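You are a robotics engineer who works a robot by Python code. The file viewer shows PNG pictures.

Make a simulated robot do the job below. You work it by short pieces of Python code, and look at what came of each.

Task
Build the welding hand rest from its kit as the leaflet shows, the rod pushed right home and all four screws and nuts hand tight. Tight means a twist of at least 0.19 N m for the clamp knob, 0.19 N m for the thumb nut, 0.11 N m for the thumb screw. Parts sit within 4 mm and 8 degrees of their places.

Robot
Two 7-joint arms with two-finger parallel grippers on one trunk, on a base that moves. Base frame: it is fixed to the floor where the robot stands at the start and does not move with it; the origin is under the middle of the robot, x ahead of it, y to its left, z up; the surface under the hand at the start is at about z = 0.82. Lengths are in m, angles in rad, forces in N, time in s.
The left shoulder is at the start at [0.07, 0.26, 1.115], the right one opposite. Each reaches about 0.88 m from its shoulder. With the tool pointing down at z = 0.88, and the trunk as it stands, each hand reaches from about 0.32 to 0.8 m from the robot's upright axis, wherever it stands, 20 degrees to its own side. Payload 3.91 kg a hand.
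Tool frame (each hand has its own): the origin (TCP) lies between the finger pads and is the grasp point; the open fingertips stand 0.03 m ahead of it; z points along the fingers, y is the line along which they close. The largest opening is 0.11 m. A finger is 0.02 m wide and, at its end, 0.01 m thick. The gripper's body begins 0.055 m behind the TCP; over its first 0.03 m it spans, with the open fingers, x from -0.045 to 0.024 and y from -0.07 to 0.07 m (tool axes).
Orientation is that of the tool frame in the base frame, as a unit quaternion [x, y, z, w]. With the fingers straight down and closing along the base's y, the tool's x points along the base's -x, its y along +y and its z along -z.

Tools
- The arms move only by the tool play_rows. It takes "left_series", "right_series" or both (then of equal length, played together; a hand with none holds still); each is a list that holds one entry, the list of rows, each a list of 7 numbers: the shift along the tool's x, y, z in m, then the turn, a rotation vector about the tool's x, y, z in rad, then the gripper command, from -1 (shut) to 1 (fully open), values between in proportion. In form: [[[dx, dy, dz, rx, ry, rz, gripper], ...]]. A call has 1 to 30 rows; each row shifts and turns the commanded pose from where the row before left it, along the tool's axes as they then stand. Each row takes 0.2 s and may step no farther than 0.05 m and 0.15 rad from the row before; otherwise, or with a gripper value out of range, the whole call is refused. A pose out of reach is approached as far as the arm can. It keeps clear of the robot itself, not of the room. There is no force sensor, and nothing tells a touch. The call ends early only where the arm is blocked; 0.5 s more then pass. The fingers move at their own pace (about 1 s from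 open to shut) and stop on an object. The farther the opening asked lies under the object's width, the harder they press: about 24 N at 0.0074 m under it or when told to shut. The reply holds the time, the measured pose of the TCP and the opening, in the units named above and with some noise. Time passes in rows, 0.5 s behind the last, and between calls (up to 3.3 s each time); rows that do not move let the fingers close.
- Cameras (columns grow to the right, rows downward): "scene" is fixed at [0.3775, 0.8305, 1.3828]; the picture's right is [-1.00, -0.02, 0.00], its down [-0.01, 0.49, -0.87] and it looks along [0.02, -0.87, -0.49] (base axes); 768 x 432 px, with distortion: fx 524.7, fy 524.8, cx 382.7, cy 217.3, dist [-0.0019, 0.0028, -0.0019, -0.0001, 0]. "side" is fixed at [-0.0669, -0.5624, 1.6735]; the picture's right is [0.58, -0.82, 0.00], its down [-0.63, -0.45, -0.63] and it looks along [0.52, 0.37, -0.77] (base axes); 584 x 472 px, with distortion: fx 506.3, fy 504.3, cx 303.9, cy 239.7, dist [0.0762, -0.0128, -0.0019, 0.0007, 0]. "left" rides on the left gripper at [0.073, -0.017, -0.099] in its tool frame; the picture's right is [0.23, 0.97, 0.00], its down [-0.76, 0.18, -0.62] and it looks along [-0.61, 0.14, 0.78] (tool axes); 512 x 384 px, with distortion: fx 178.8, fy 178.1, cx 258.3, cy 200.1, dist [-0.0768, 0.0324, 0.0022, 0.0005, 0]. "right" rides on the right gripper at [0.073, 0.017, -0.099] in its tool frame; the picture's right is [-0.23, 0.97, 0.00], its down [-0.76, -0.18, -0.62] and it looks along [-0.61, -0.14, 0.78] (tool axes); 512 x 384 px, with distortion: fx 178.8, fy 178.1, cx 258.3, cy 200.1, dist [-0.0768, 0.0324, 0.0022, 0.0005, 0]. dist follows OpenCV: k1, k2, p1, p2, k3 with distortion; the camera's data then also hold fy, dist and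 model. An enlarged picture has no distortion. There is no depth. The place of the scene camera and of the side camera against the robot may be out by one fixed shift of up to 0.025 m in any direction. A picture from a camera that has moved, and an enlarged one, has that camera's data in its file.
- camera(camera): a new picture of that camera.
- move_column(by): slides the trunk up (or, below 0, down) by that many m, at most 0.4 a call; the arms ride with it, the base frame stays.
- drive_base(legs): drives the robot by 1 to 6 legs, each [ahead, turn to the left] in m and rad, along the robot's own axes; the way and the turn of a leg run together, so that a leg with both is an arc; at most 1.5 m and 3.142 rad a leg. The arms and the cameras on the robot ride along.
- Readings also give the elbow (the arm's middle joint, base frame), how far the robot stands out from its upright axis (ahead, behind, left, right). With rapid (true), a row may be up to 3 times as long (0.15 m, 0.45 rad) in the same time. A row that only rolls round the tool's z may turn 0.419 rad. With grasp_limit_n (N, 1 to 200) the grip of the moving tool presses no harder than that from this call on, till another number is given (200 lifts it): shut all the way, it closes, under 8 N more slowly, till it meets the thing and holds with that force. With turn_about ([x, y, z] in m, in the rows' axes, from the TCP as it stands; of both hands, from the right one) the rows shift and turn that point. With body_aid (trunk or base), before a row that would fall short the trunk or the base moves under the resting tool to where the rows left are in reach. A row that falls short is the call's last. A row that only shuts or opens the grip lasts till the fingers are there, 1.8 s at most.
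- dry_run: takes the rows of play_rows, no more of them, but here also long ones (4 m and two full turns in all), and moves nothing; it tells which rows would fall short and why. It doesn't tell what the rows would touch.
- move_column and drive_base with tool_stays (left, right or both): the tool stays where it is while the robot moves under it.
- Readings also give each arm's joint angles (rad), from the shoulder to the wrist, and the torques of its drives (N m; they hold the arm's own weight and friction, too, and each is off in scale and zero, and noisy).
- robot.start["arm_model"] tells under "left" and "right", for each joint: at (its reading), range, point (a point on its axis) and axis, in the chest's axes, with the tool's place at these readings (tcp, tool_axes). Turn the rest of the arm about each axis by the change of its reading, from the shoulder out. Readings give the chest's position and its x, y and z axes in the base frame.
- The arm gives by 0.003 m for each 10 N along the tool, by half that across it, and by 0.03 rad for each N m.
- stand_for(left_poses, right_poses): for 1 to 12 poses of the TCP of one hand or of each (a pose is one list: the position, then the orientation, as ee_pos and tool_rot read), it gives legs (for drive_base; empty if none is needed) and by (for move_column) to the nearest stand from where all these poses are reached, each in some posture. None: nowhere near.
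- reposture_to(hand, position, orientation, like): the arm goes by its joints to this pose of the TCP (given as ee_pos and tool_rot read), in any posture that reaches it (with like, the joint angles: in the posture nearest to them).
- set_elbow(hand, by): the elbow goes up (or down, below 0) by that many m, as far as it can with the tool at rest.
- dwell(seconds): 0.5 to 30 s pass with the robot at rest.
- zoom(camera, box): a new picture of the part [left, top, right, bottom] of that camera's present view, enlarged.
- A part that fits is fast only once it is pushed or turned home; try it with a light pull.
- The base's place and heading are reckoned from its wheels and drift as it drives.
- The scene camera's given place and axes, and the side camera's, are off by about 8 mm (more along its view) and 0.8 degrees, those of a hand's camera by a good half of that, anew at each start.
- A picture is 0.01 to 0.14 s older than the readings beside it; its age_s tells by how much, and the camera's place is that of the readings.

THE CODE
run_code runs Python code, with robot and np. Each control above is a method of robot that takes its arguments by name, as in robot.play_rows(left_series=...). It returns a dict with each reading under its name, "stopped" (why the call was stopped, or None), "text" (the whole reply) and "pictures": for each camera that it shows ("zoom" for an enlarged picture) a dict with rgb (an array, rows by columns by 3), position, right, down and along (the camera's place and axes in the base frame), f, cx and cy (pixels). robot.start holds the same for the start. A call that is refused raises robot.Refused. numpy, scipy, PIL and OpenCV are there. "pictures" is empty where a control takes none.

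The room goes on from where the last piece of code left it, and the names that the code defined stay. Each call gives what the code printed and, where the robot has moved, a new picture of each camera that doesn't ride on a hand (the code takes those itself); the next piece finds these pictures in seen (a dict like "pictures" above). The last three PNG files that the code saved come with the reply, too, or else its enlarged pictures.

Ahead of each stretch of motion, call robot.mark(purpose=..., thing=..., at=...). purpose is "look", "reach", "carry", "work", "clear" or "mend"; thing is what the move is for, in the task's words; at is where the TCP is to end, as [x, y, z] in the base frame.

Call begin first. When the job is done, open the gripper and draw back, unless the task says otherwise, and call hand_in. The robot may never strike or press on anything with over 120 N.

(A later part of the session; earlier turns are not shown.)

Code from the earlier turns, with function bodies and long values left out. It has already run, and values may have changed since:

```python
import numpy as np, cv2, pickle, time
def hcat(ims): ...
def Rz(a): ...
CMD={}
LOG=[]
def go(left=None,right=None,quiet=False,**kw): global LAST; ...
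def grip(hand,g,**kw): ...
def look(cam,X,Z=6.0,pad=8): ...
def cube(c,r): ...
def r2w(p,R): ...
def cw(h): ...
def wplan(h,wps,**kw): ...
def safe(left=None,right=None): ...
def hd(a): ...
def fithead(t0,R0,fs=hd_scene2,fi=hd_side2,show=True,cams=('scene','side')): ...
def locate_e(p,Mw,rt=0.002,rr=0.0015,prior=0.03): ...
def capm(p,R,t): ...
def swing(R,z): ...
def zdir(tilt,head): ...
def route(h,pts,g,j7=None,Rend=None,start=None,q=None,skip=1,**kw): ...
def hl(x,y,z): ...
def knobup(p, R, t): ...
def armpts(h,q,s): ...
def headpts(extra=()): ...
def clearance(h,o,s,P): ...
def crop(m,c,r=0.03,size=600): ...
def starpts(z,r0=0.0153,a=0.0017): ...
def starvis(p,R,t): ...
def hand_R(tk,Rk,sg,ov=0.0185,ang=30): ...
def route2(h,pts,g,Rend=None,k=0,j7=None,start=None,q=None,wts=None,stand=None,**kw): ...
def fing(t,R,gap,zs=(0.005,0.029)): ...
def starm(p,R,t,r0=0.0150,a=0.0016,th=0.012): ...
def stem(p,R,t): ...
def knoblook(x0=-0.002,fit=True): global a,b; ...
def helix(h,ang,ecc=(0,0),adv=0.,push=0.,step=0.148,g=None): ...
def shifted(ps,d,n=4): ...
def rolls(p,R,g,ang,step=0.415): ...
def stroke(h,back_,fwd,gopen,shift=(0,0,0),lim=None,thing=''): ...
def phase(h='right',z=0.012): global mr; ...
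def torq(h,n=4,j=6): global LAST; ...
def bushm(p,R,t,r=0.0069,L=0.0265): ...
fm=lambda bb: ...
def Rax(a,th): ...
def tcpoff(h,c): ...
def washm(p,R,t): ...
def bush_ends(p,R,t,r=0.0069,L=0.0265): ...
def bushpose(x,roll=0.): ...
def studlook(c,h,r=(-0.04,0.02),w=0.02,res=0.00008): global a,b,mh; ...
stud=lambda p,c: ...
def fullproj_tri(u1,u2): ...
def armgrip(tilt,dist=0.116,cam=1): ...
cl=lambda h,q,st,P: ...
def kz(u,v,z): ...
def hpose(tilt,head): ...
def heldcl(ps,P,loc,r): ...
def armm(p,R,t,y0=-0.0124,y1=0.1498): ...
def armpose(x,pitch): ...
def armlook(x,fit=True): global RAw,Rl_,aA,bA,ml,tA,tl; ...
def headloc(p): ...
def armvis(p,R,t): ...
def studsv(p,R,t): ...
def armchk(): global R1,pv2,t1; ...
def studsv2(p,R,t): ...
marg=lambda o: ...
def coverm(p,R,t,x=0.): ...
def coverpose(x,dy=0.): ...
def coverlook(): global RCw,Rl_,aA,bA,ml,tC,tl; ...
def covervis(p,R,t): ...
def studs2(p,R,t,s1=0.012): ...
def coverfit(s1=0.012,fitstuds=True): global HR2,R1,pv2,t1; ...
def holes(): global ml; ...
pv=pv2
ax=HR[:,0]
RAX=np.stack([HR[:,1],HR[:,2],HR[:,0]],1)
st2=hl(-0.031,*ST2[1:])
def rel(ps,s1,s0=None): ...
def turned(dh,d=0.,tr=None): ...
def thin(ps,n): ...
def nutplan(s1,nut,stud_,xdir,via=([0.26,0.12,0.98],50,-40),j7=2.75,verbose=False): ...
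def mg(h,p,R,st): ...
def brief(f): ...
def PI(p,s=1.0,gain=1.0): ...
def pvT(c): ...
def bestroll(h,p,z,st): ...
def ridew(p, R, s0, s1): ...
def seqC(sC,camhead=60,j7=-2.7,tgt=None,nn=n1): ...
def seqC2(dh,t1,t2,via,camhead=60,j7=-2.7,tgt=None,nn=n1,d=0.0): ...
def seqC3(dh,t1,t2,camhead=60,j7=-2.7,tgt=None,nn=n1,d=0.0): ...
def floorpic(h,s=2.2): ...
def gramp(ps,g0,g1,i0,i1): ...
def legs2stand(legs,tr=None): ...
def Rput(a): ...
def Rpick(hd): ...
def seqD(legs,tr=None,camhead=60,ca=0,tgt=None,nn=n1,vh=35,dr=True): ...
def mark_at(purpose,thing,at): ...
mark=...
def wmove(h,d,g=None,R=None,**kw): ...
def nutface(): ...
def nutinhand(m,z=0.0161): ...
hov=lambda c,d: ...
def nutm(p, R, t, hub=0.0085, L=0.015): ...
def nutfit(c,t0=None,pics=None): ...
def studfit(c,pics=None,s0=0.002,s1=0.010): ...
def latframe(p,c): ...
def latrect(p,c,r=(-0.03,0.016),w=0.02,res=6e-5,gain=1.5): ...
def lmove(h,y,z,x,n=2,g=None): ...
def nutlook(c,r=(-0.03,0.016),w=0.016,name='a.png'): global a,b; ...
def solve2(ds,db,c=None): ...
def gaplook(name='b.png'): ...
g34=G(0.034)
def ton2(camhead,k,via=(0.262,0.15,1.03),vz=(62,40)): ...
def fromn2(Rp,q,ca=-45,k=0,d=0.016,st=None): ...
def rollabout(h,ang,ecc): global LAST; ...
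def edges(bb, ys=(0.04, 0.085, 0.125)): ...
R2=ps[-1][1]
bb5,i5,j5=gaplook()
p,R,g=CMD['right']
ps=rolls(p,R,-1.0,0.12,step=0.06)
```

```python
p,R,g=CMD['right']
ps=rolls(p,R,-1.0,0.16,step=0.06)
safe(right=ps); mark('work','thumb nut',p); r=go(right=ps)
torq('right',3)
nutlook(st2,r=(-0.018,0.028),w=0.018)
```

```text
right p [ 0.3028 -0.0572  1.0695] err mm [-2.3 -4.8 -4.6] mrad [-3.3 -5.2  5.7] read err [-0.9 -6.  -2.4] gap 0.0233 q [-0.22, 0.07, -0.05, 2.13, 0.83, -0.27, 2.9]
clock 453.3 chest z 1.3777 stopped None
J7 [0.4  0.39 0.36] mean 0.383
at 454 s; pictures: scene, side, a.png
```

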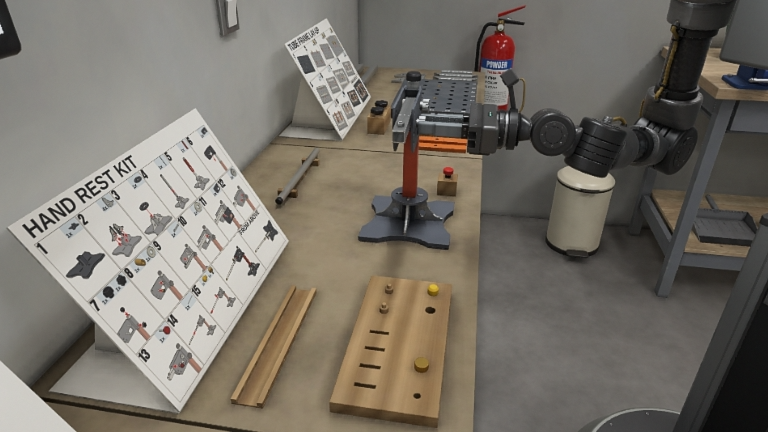

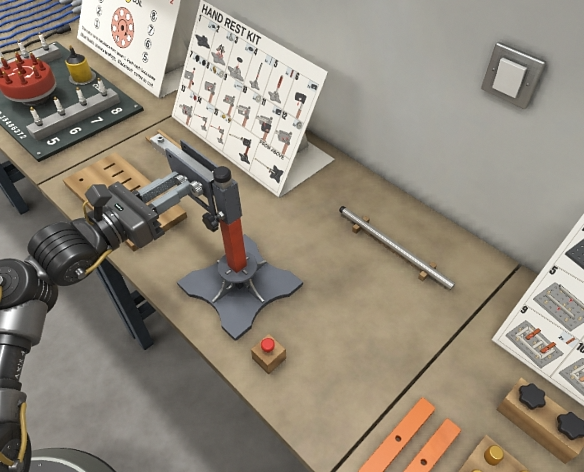

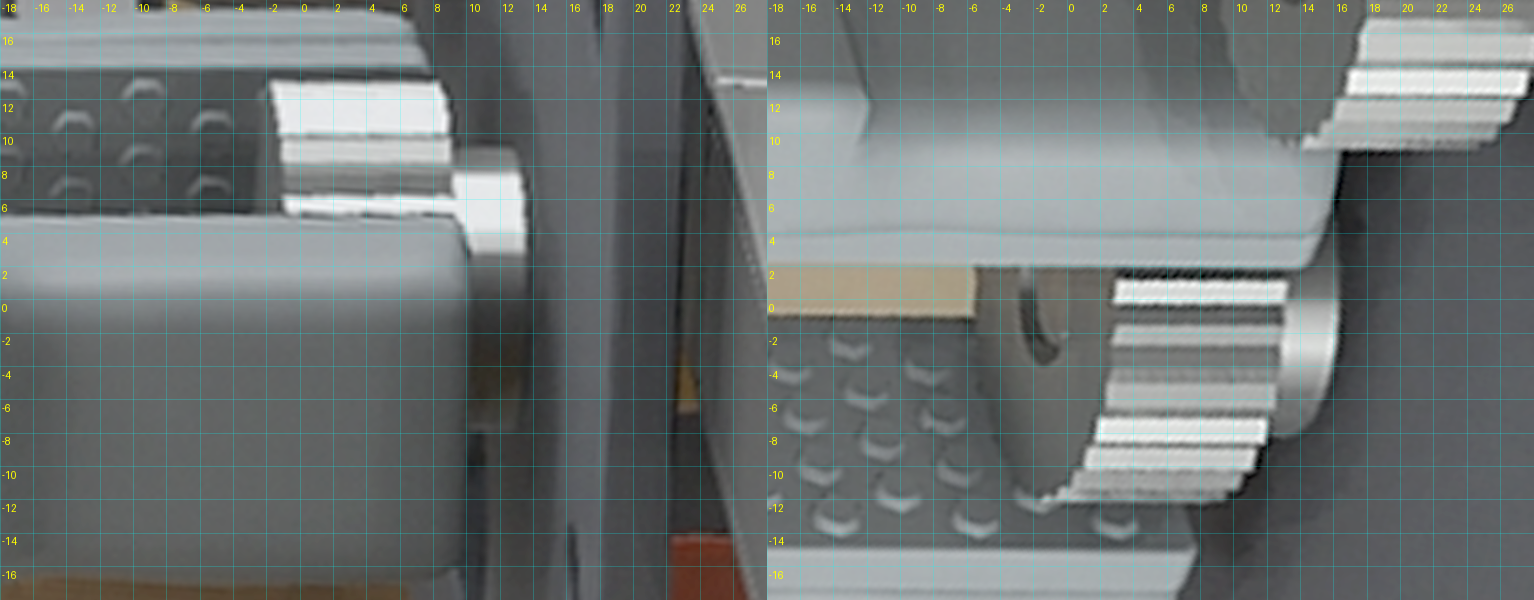

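```python
ent=[(r_,c) for r_,c in LOG if abs(r_['clock']-384.2)<0.2][0]
pPIV=ent[1]['right'][0].copy(); print(pPIV, np.round(RAX.T@(r2w(pPIV,np.eye(3))[0]-pv)*1000,1), np.round(RAX.T@(cw('right')[0]-st2)*1000,1))
nutlook(pv,r=(-0.018,0.028),w=0.018)
```

```text
[ 0.2959 -0.0953  1.0901] [  6.1   2.7 -22.3] [  5.2   3.8 -20.9]
at 454 s; pictures: a.png
```

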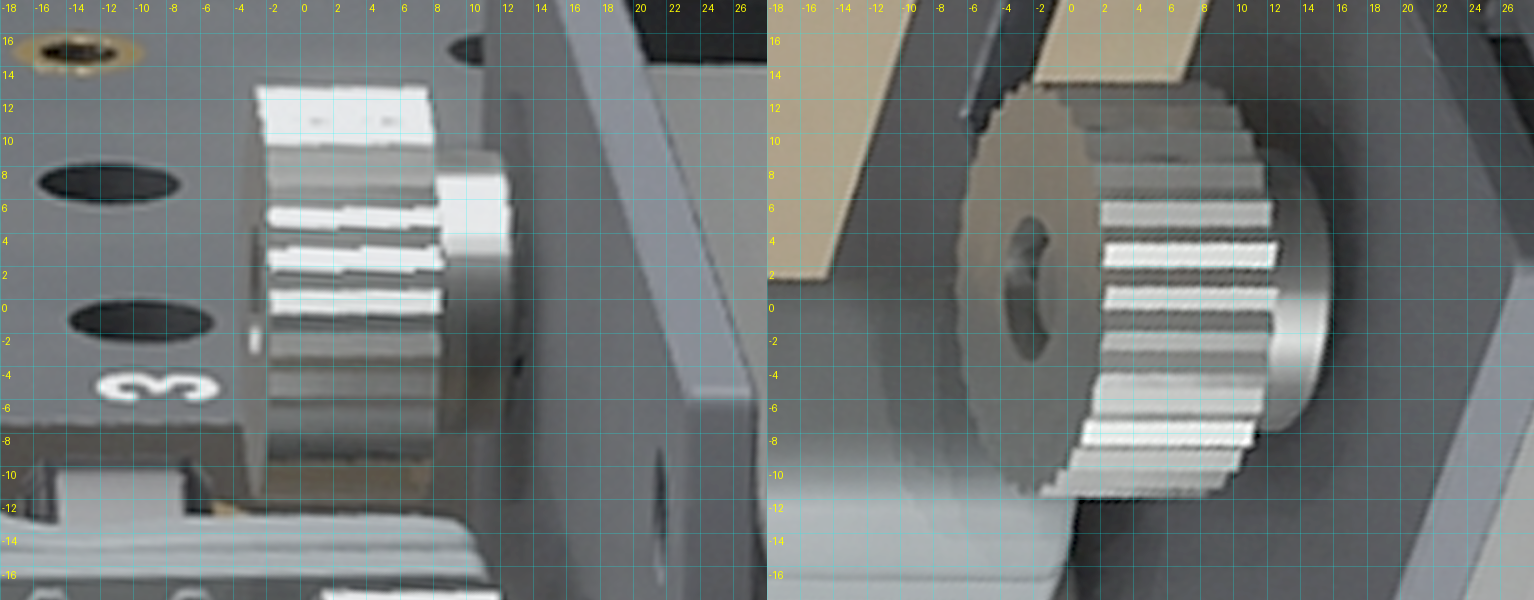

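```python
pw,Rw=cw('right')
tgt=pv+RAX@np.array([0.0058,0.003,-0.021])
mark('clear','thumb nut',CMD['right'][0]); grip('right',g34)
R1_=Rw@Rz(-0.5)
ps=wplan('right',[(pw-ax*0.019,Rw,g34,0.006),(tgt-ax*0.019,R1_,g34,0.006),(tgt,R1_,g34,0)],vmax=0.025)
print(np.round([RAX.T@(r2w(p,R)[0]-pw)*1000 for p,R,g in ps],1))
ps+=rolls(ps[-1][0],ps[-1][1],g34,-5.05)
safe(right=ps); mark('reach','thumb nut',ps[-1][0]); r=go(right=ps)
nutlook(pv,r=(-0.018,0.028),w=0.022)
```

```text
right p [ 0.3047 -0.0569  1.0702] err mm [-0.4 -4.4 -4. ] mrad [ 3.  -6.2  6.1] read err [-0.8 -6.  -2.5] gap 0.034 q [-0.22, 0.07, -0.05, 2.13, 0.83, -0.28, 2.9]
clock 455.2 chest z 1.3774 stopped None
[[ -0.   -0.   -9.3]
 [ -7.6   2.7 -19. ]
 [-19.1   6.8 -19. ]
 [-30.6  10.8 -19.1]
 [-41.8  14.8 -19.1]
 [-44.3  15.7  -5.8]
 [-44.3  15.7  -0.1]]
right p [ 0.2957 -0.1014  1.0855] err mm [-1.3 -5.5 -4.8] mrad [ 0.6 -5.   6.3] read err [-0.2 -6.  -3.1] gap 0.034 q [-0.29, 0.3, -0.15, 2.22, 1.02, -0.36, -2.57]
clock 459.6 chest z 1.3771 stopped None
at 460 s; pictures: scene, side, a.png
```

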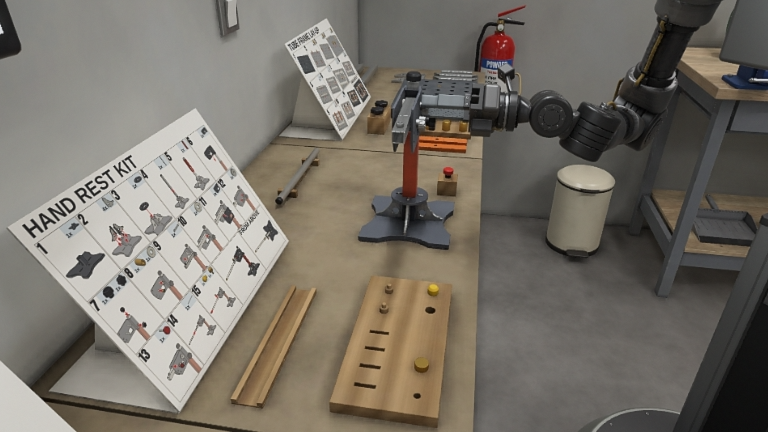

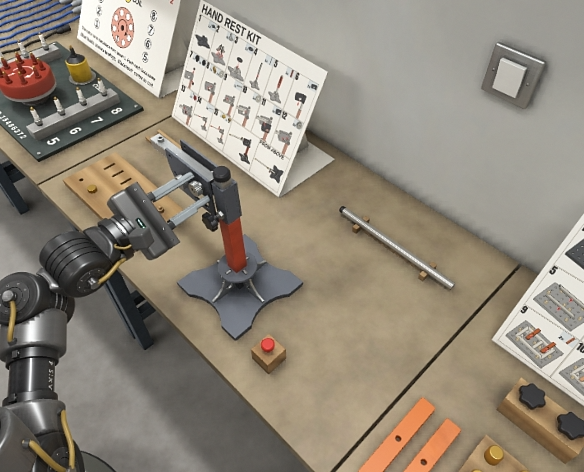

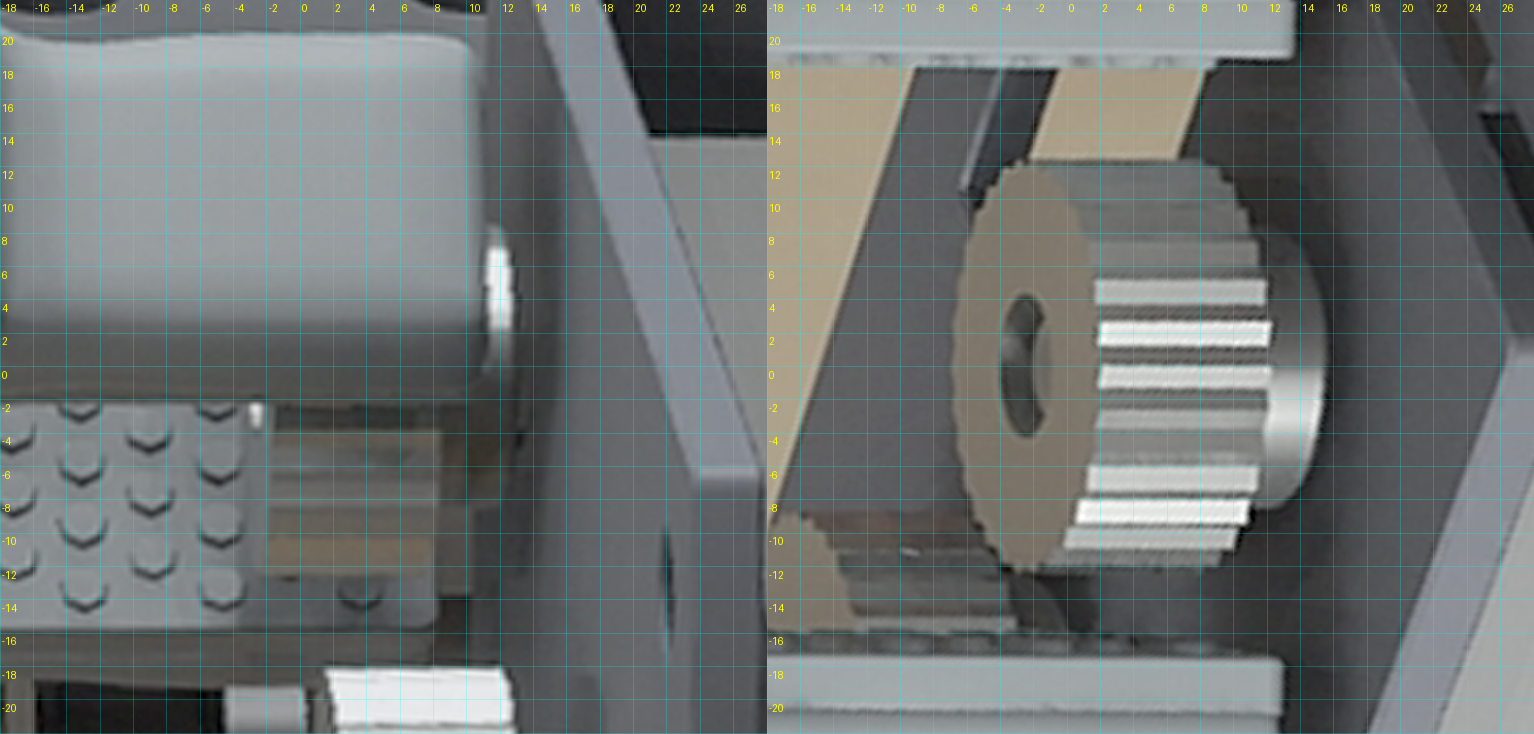

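```python
p,R,g=CMD['right']
ps=[(p,R,-1.0)]+rolls(p,R,-1.0,3.3); ps+=rolls(p,ps[-1][1],-1.0,0.9,step=0.225)
safe(right=ps); mark('work','thumb nut',p); r=go(right=ps,grasp_limit_n=200)
torq('right',2)
nutlook(pv,r=(-0.018,0.028),w=0.018)
```

```text
right p [ 0.2971 -0.1017  1.086 ] err mm [ 0.1 -5.8 -4.4] mrad [ 5.1 -5.3  4.7] read err [ 0.5 -6.1 -3.5] gap 0.0233 q [-0.3, 0.2, -0.03, 2.22, 0.88, -0.36, 1.62]
clock 463.1 chest z 1.3771 stopped None
J7 [0.13 0.19] mean 0.160
at 464 s; pictures: scene, side, a.png
```

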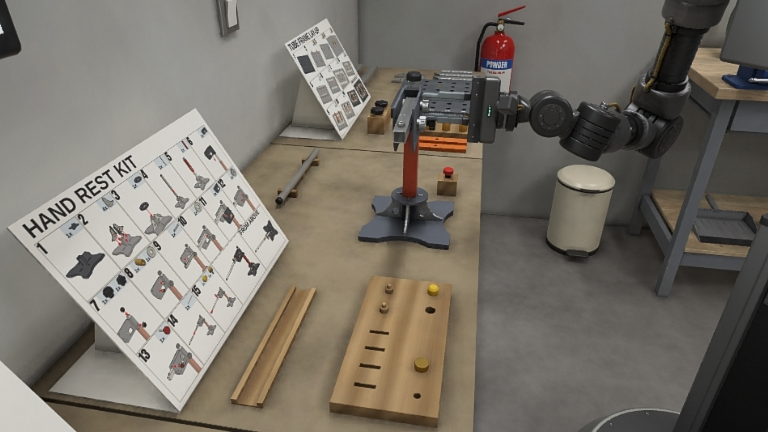

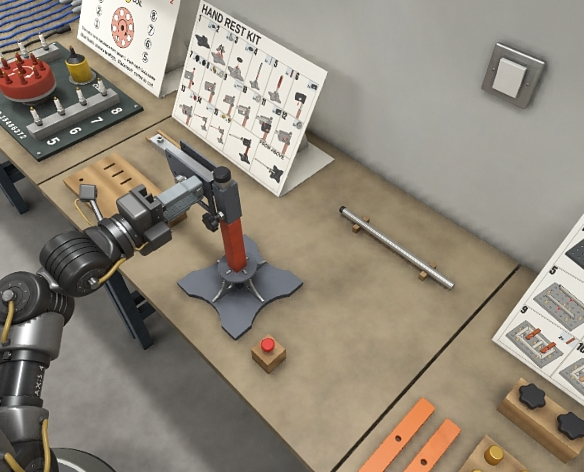

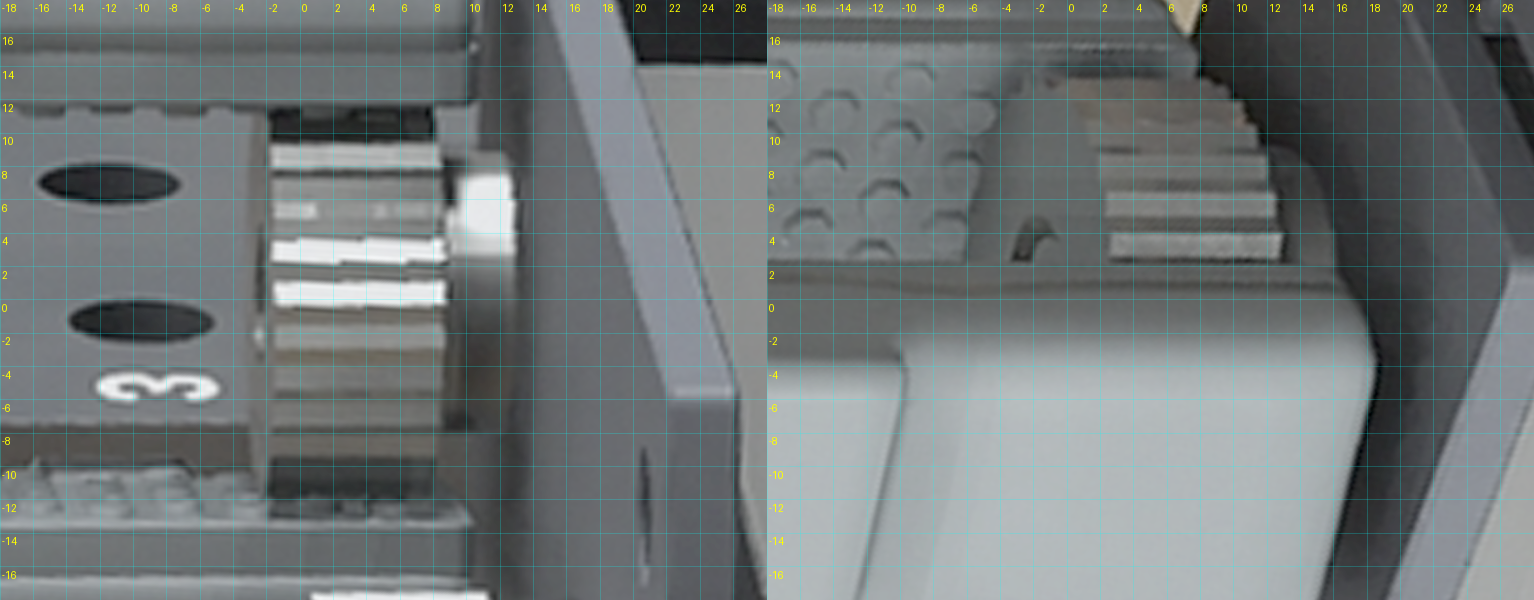

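```python
p,R,g=CMD['right']
ps=rolls(p,R,-1.0,0.31,step=0.11)
mark('work','thumb nut',p); r=go(right=ps)
torq('right',2)
nutlook(pv,r=(-0.018,0.028),w=0.018)
```

```text
right p [ 0.2959 -0.1008  1.0869] err mm [-1.2 -4.9 -3.5] mrad [ 0.4 -4.3  9. ] read err [ 0.7 -6.3 -3.3] gap 0.0233 q [-0.3, 0.19, -0.02, 2.22, 0.86, -0.36, 1.93]
clock 464.6 chest z 1.377 stopped None
J7 [0.08 0.08] mean 0.080
at 465 s; pictures: scene, side, a.png
```

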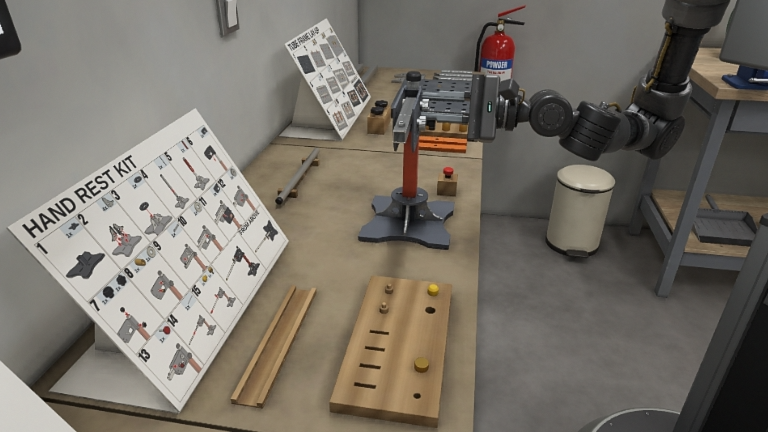

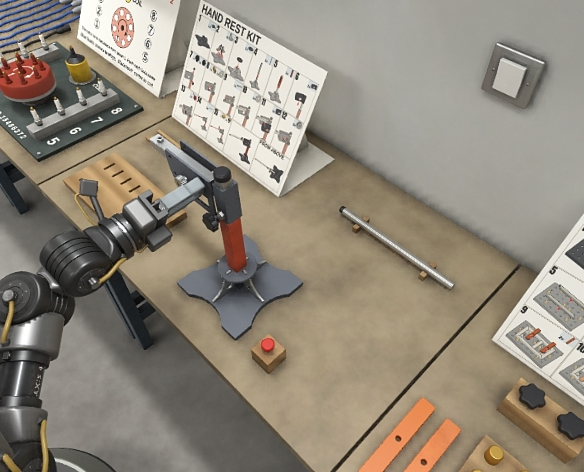

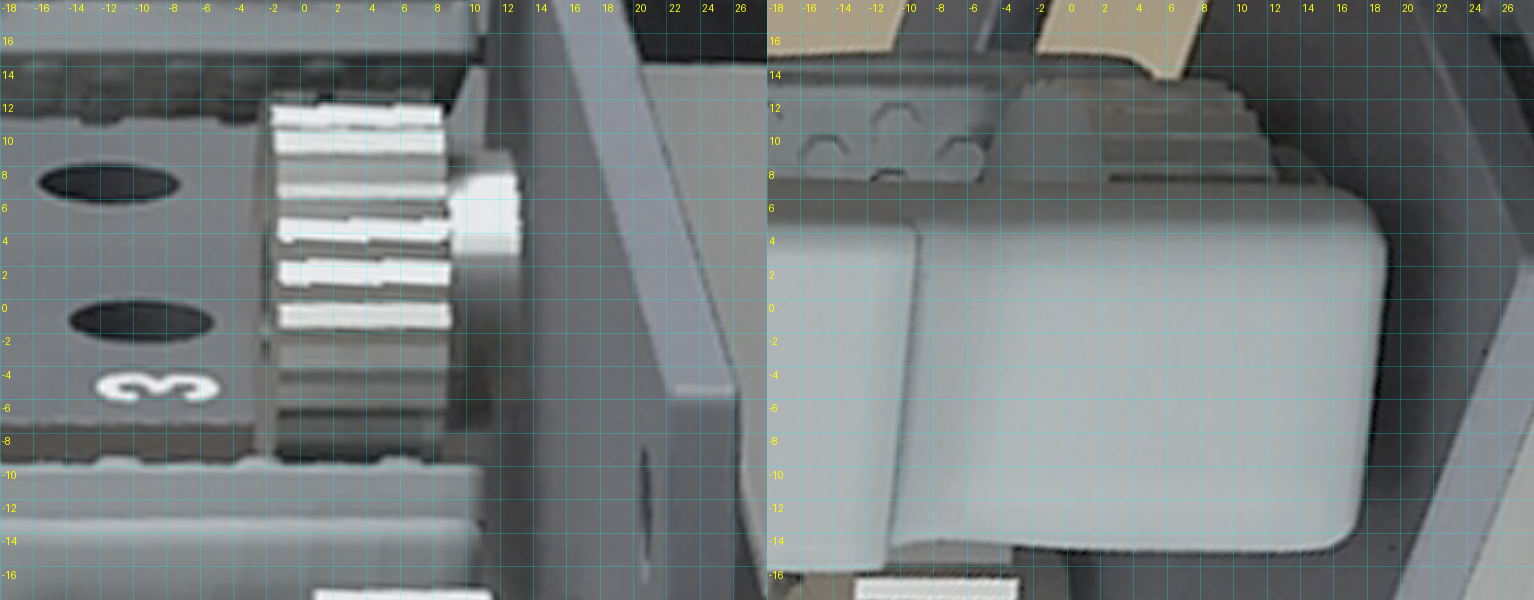

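```python
p,R,g=CMD['right']
ps=rolls(p,R,-1.0,0.84,step=0.21)
safe(right=ps); mark('work','thumb nut',p); r=go(right=ps)
torq('right',2)
nutlook(pv,r=(-0.018,0.028),w=0.018)
bb5,i5,j5=gaplook(); print(edges(bb5))
```

```text
right p [ 0.2972 -0.1009  1.0868] err mm [ 0.2 -5.1 -3.6] mrad [ 6.9 -8.2  6.4] read err [ 0.5 -6.1 -3.2] gap 0.0233 q [-0.3, 0.17, 0.0, 2.22, 0.83, -0.35, 2.77]
clock 466.4 chest z 1.3772 stopped None
J7 [0.13 0.06] mean 0.095
[27.8 27.9 28.2]
at 467 s; pictures: scene, side, a.png
```

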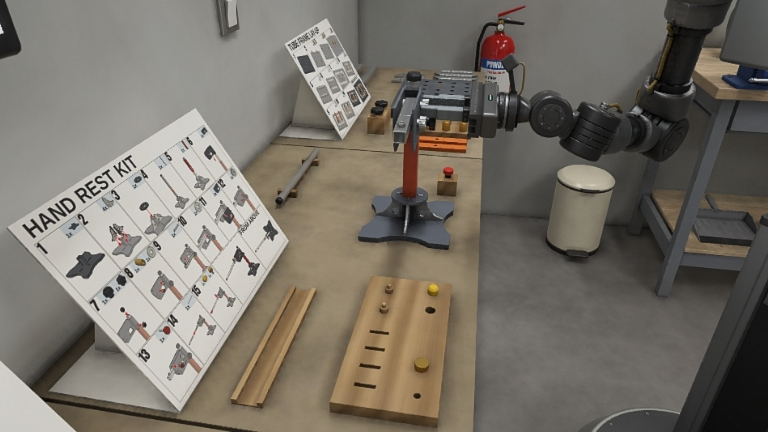

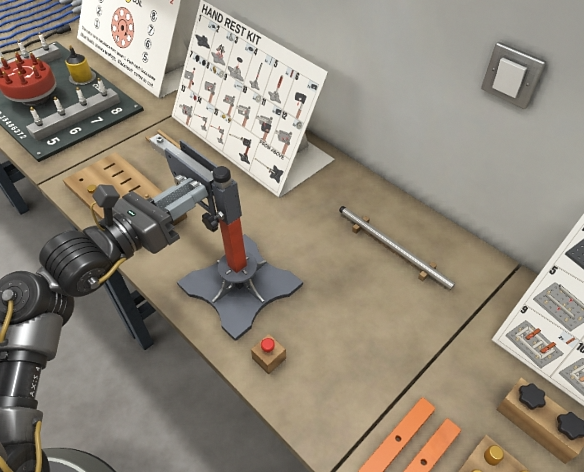

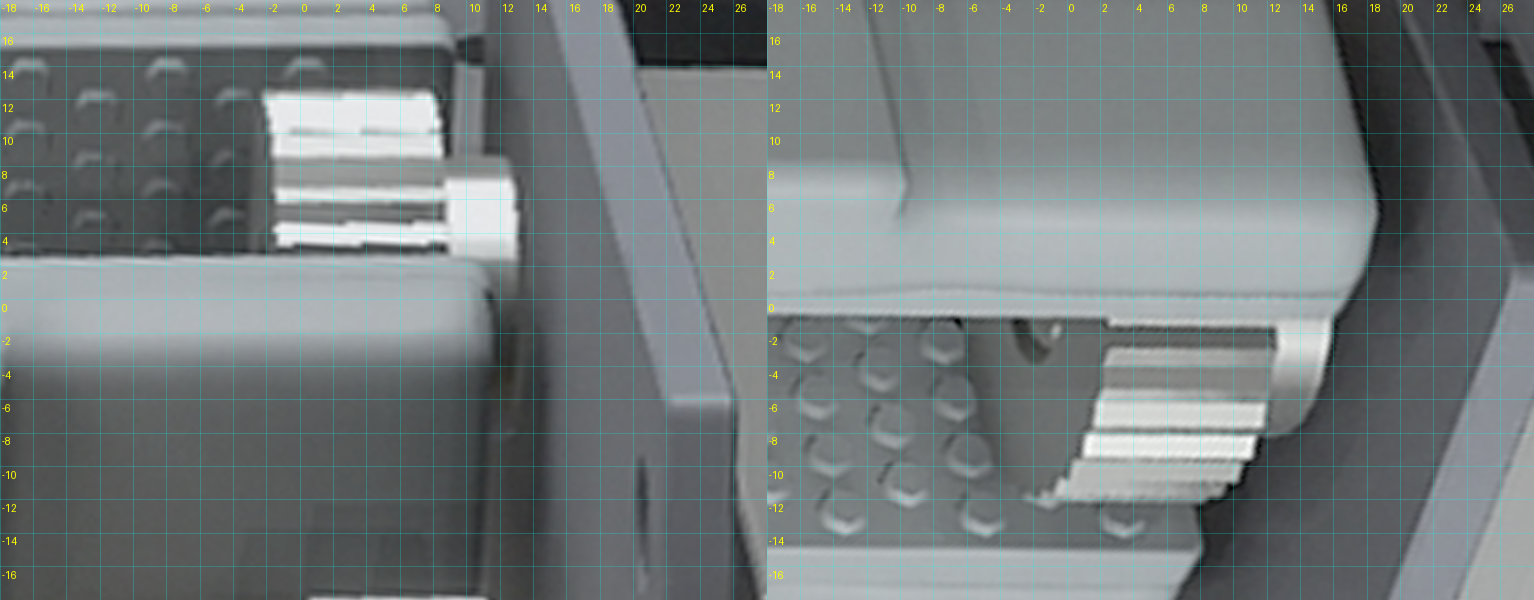

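```python
r=stroke('right',5.39,2.05,0.034,shift=(0,0,0.0),lim=200,thing='thumb nut')
nutlook(pv,r=(-0.018,0.028),w=0.018)
bb5,i5,j5=gaplook(); print(edges(bb5))
```

```text
right p [ 0.2963 -0.1021  1.0862] err mm [-0.8 -6.2 -4.1] mrad [ 0.9 -0.8  2.2] read err [ 0.6 -6.1 -4. ] gap 0.0236 q [-0.29, 0.26, -0.11, 2.22, 0.97, -0.36, -0.57]
clock 472.2 chest z 1.3773 stopped None
[ 5.19  6.32  2.29  6.09 -0.15  2.02  0.1 ]
[27.2 27.6 28. ]
at 472 s; pictures: scene, side, a.png
```

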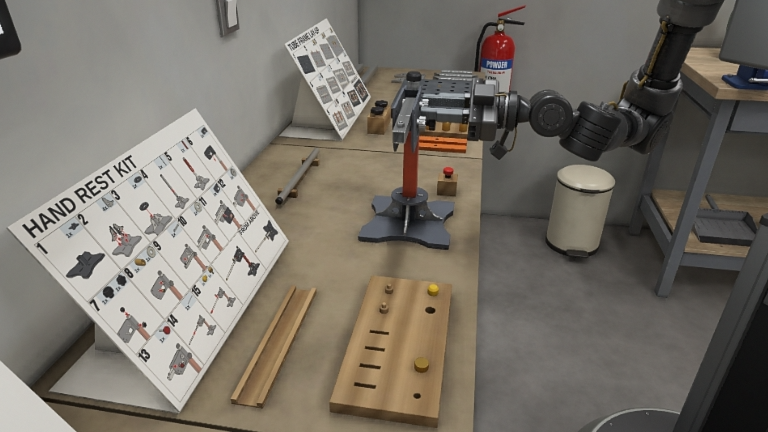

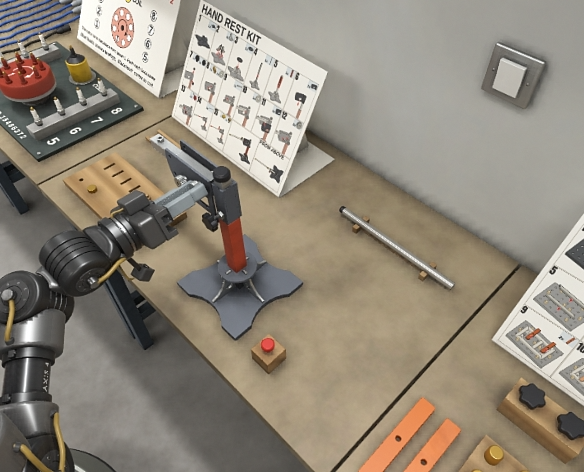

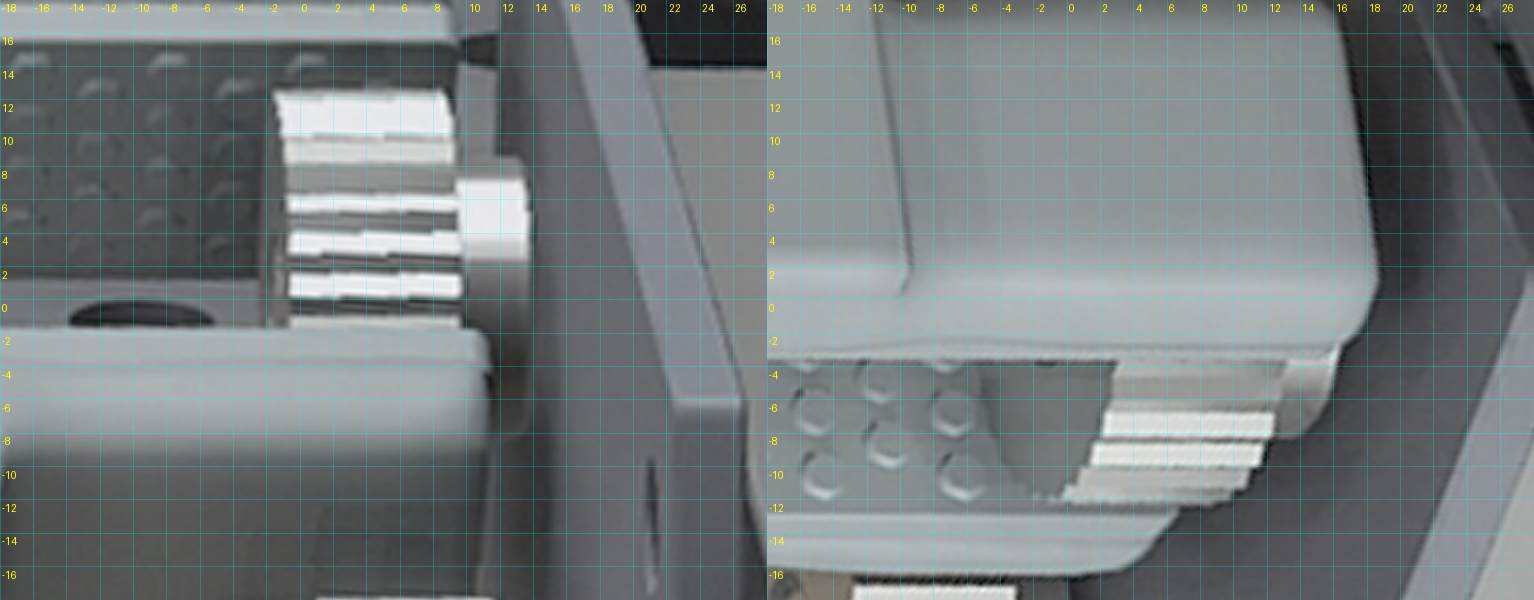

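```python
p,R,g=CMD['right']
ps=rolls(p,R,-1.0,2.4,step=0.3)
safe(right=ps); mark('work','thumb nut',p); r=go(right=ps)
torq('right',2)
nutlook(pv,r=(-0.018,0.028),w=0.018)
bb5,i5,j5=gaplook(); print(edges(bb5))
```

```text
right p [ 0.2955 -0.1011  1.0878] err mm [-1.5 -5.2 -2.6] mrad [-0.8 -7.3  8.5] read err [-1.1 -5.3 -1.7] gap 0.0236 q [-0.3, 0.19, -0.03, 2.22, 0.86, -0.35, 1.83]
clock 474.3 chest z 1.3789 stopped None
J7 [0.29 0.14] mean 0.215
[26.6 27.4 28.4]
at 475 s; pictures: scene, side, a.png
```

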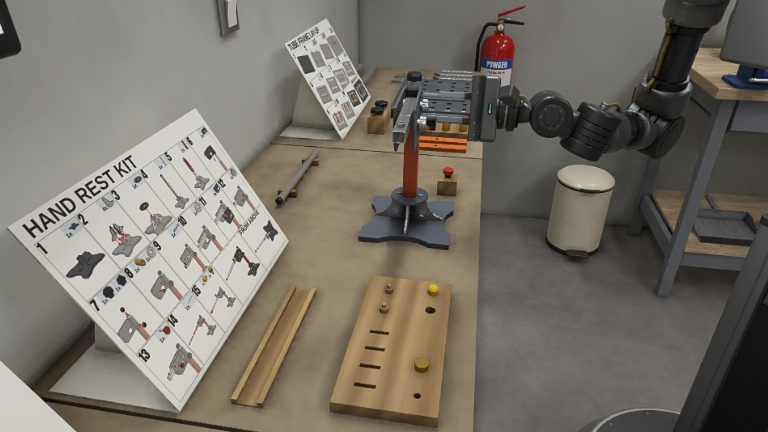

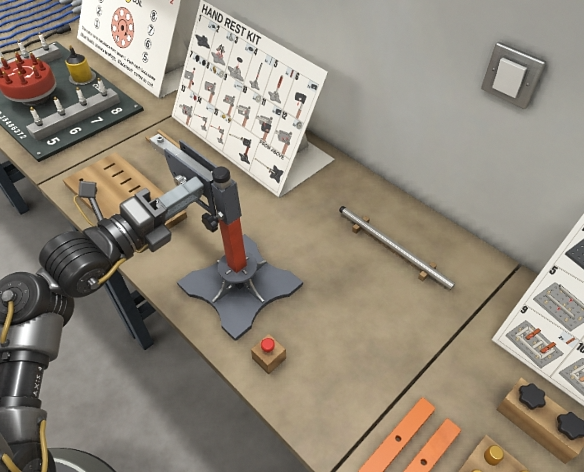

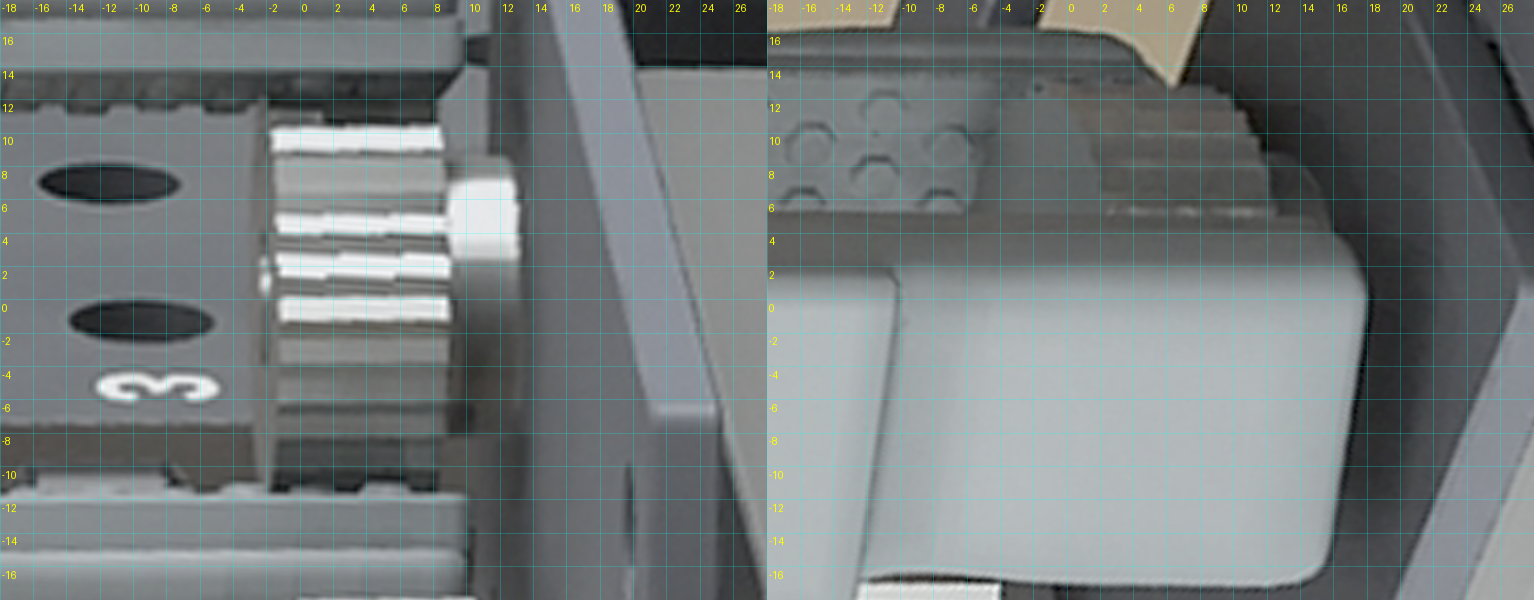

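```python
p,R,g=CMD['right']
ps=rolls(p,R,-1.0,0.31,step=0.08)
mark('work','thumb nut',p); r=go(right=ps)
torq('right',3)
nutlook(pv,r=(-0.018,0.028),w=0.018)
bb5,i5,j5=gaplook(); print(edges(bb5))
```

```text
right p [ 0.2961 -0.1015  1.0866] err mm [-0.9 -5.7 -3.7] mrad [-6.1 -3.2  6.3] read err [-1.5 -6.5 -3.2] gap 0.0239 q [-0.3, 0.19, -0.02, 2.22, 0.86, -0.36, 2.13]
clock 475.9 chest z 1.3784 stopped None
J7 [0.26 0.21 0.12] mean 0.197
[26.3 27.4 28.5]
at 477 s; pictures: scene, side, a.png
```

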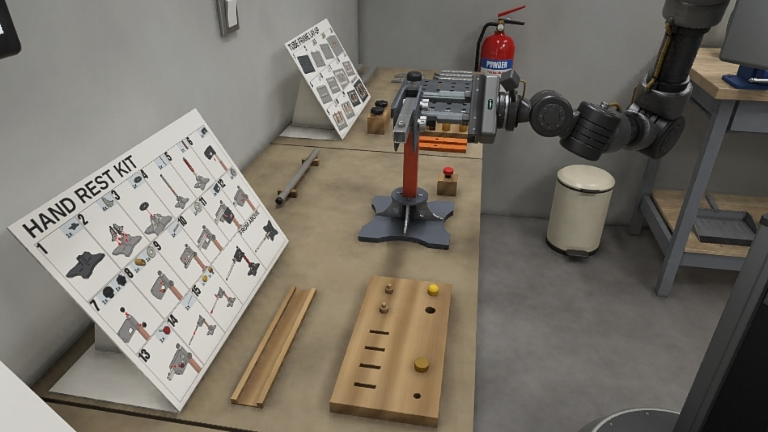

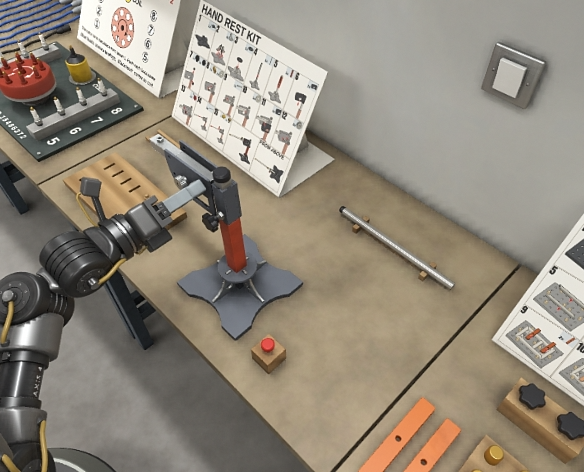

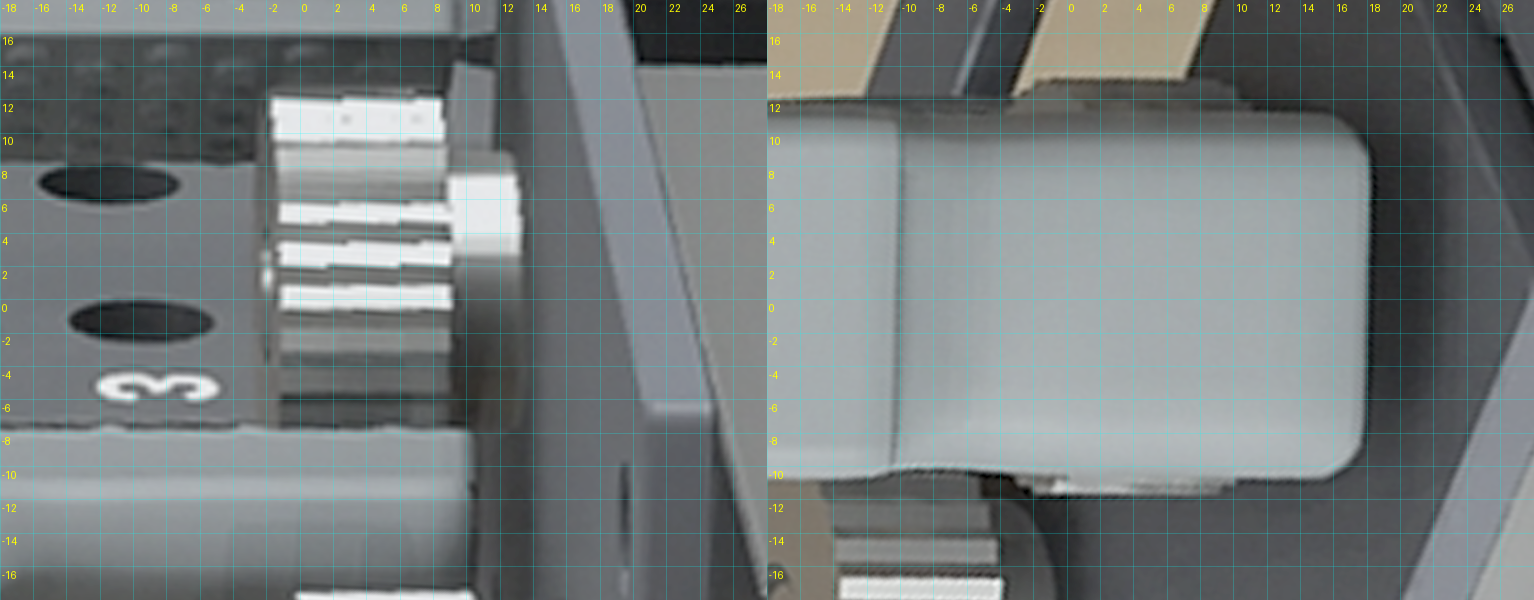

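```python
def knurl(c):
    aa_=look('scene',cube(c,0.02)); return latrect(aa_,c,(-0.006,0.018),0.014,res=5e-5)
ims=[knurl(pv)]
for k in range(2):
    p,R,g=CMD['right']
    ps=rolls(p,R,-1.0,0.105,step=0.06)
    mark('work','thumb nut',p); r=go(right=ps); print(r['right_joint torques'][6])
    ims.append(knurl(pv))
hcat(ims).save('a.png')
```

```text
right p [ 0.2953 -0.1012  1.0867] err mm [-1.7 -5.3 -3.7] mrad [-4.4 -0.3  6.3] read err [-0.7 -5.3 -2.6] gap 0.0236 q [-0.3, 0.18, -0.02, 2.22, 0.86, -0.36, 2.23]
clock 477.5 chest z 1.3784 stopped None
0.24
right p [ 0.2946 -0.1012  1.0867] err mm [-2.4 -5.3 -3.6] mrad [ 4.5 -1.5  6.4] read err [-0.8 -4.8 -2.4] gap 0.0233 q [-0.3, 0.18, -0.01, 2.22, 0.85, -0.36, 2.34]
clock 478.4 chest z 1.3784 stopped None
0.2
at 478 s; pictures: scene, side, a.png
```

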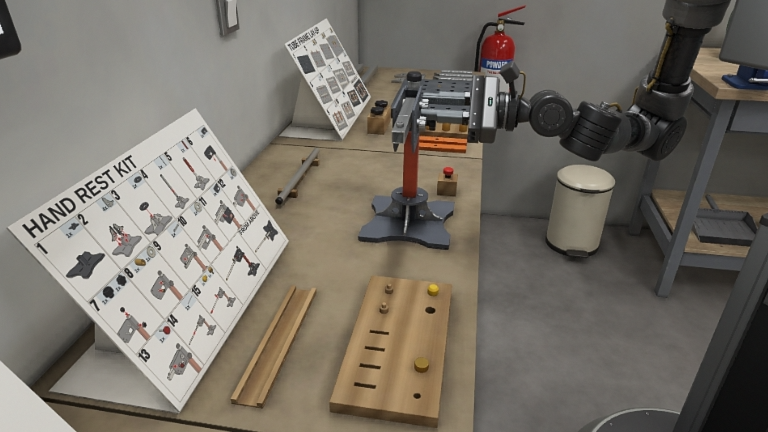

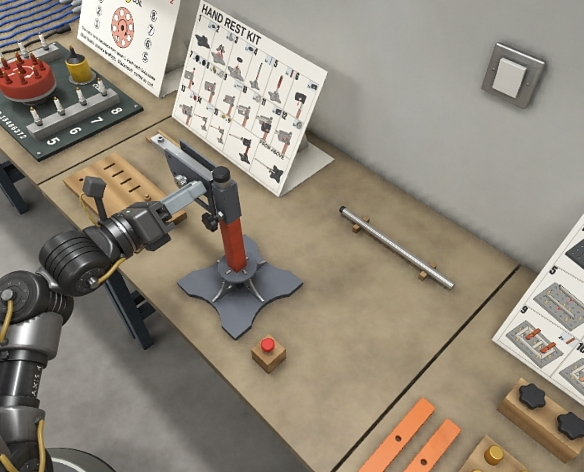

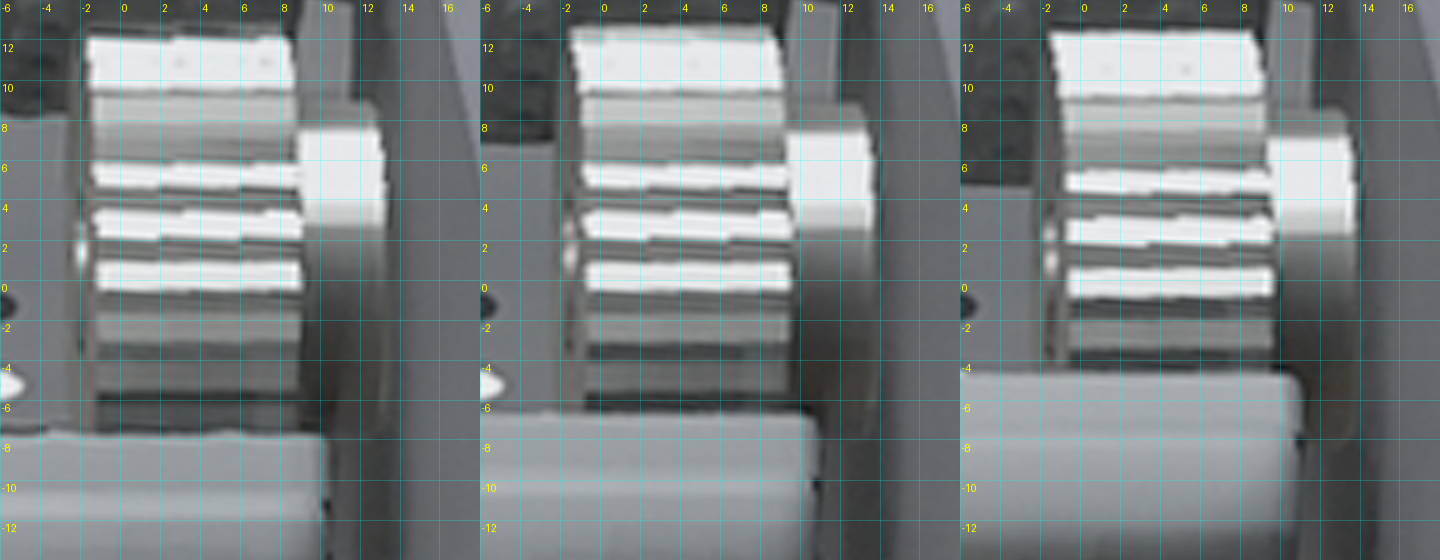

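```python
p,R,g=CMD['right']
ps=rolls(p,R,-1.0,0.38,step=0.08)
safe(right=ps); mark('work','thumb nut',p); r=go(right=ps)
torq('right',3)
ims.append(knurl(pv)); hcat(ims[-2:]).save('a.png')
```

```text
right p [ 0.2948 -0.1006  1.0871] err mm [-2.2 -4.7 -3.3] mrad [-7.1 -5.4  3.7] read err [-1.  -4.9 -2.9] gap 0.0221 q [-0.3, 0.18, -0.02, 2.22, 0.85, -0.35, 2.71]
clock 479.8 chest z 1.3784 stopped None
J7 [0.34 0.17 0.14] mean 0.217
at 481 s; pictures: scene, side, a.png
```

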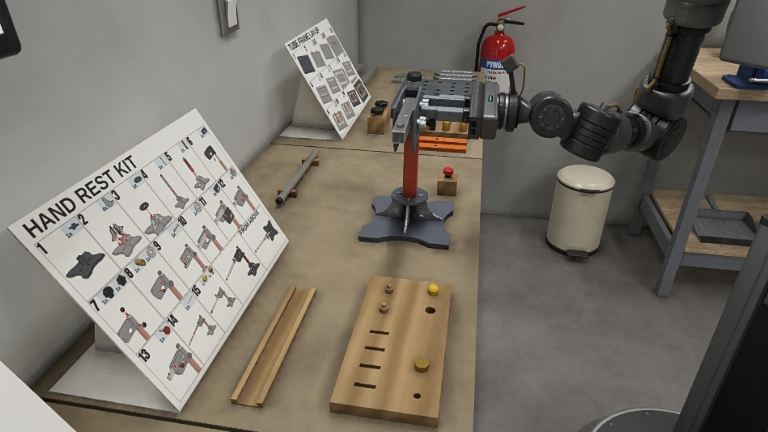

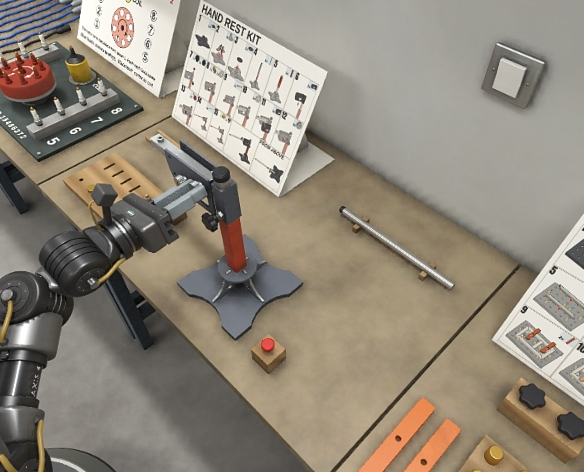

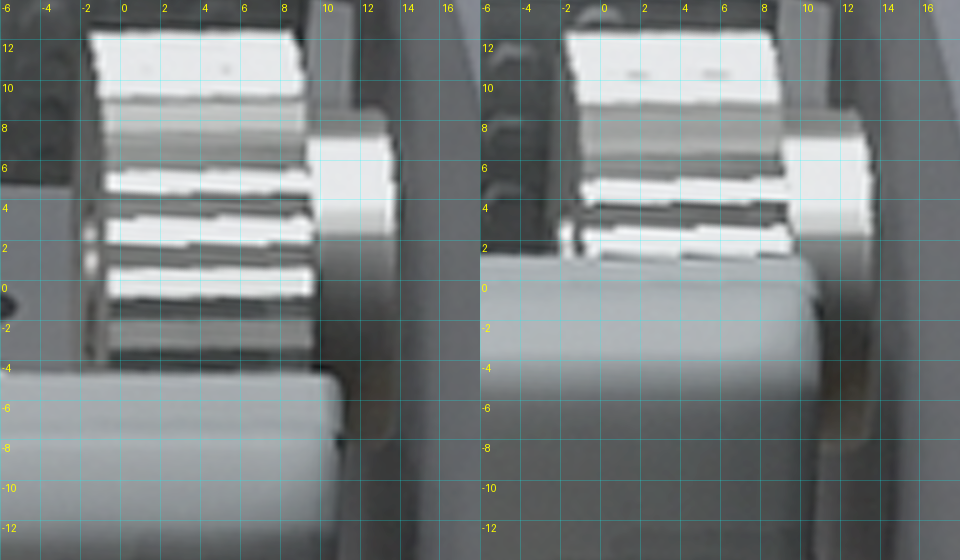

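```python
p,R,g=CMD['right']
ps=rolls(p,R,-1.0,0.19,step=0.07)
safe(right=ps); mark('work','thumb nut',p); r=go(right=ps)
torq('right',3)
ims.append(knurl(pv)); hcat(ims[-2:]).save('a.png')
bb5,i5,j5=gaplook(); print(edges(bb5))
nutlook(st2,r=(-0.012,0.028),w=0.016,name='b.png')
```

```text
right p [ 0.294  -0.1     1.0869] err mm [-3.1 -4.2 -3.5] mrad [-2.5 -5.3  9.5] read err [-3.  -6.4 -3.7] gap 0.0221 q [-0.3, 0.18, -0.01, 2.22, 0.84, -0.35, 2.91]
clock 481.8 chest z 1.3783 stopped None
J7 [0.34 0.22 0.2 ] mean 0.253
[26.1 27.4 28.6]
at 483 s; pictures: scene, side, a.png, b.png
```

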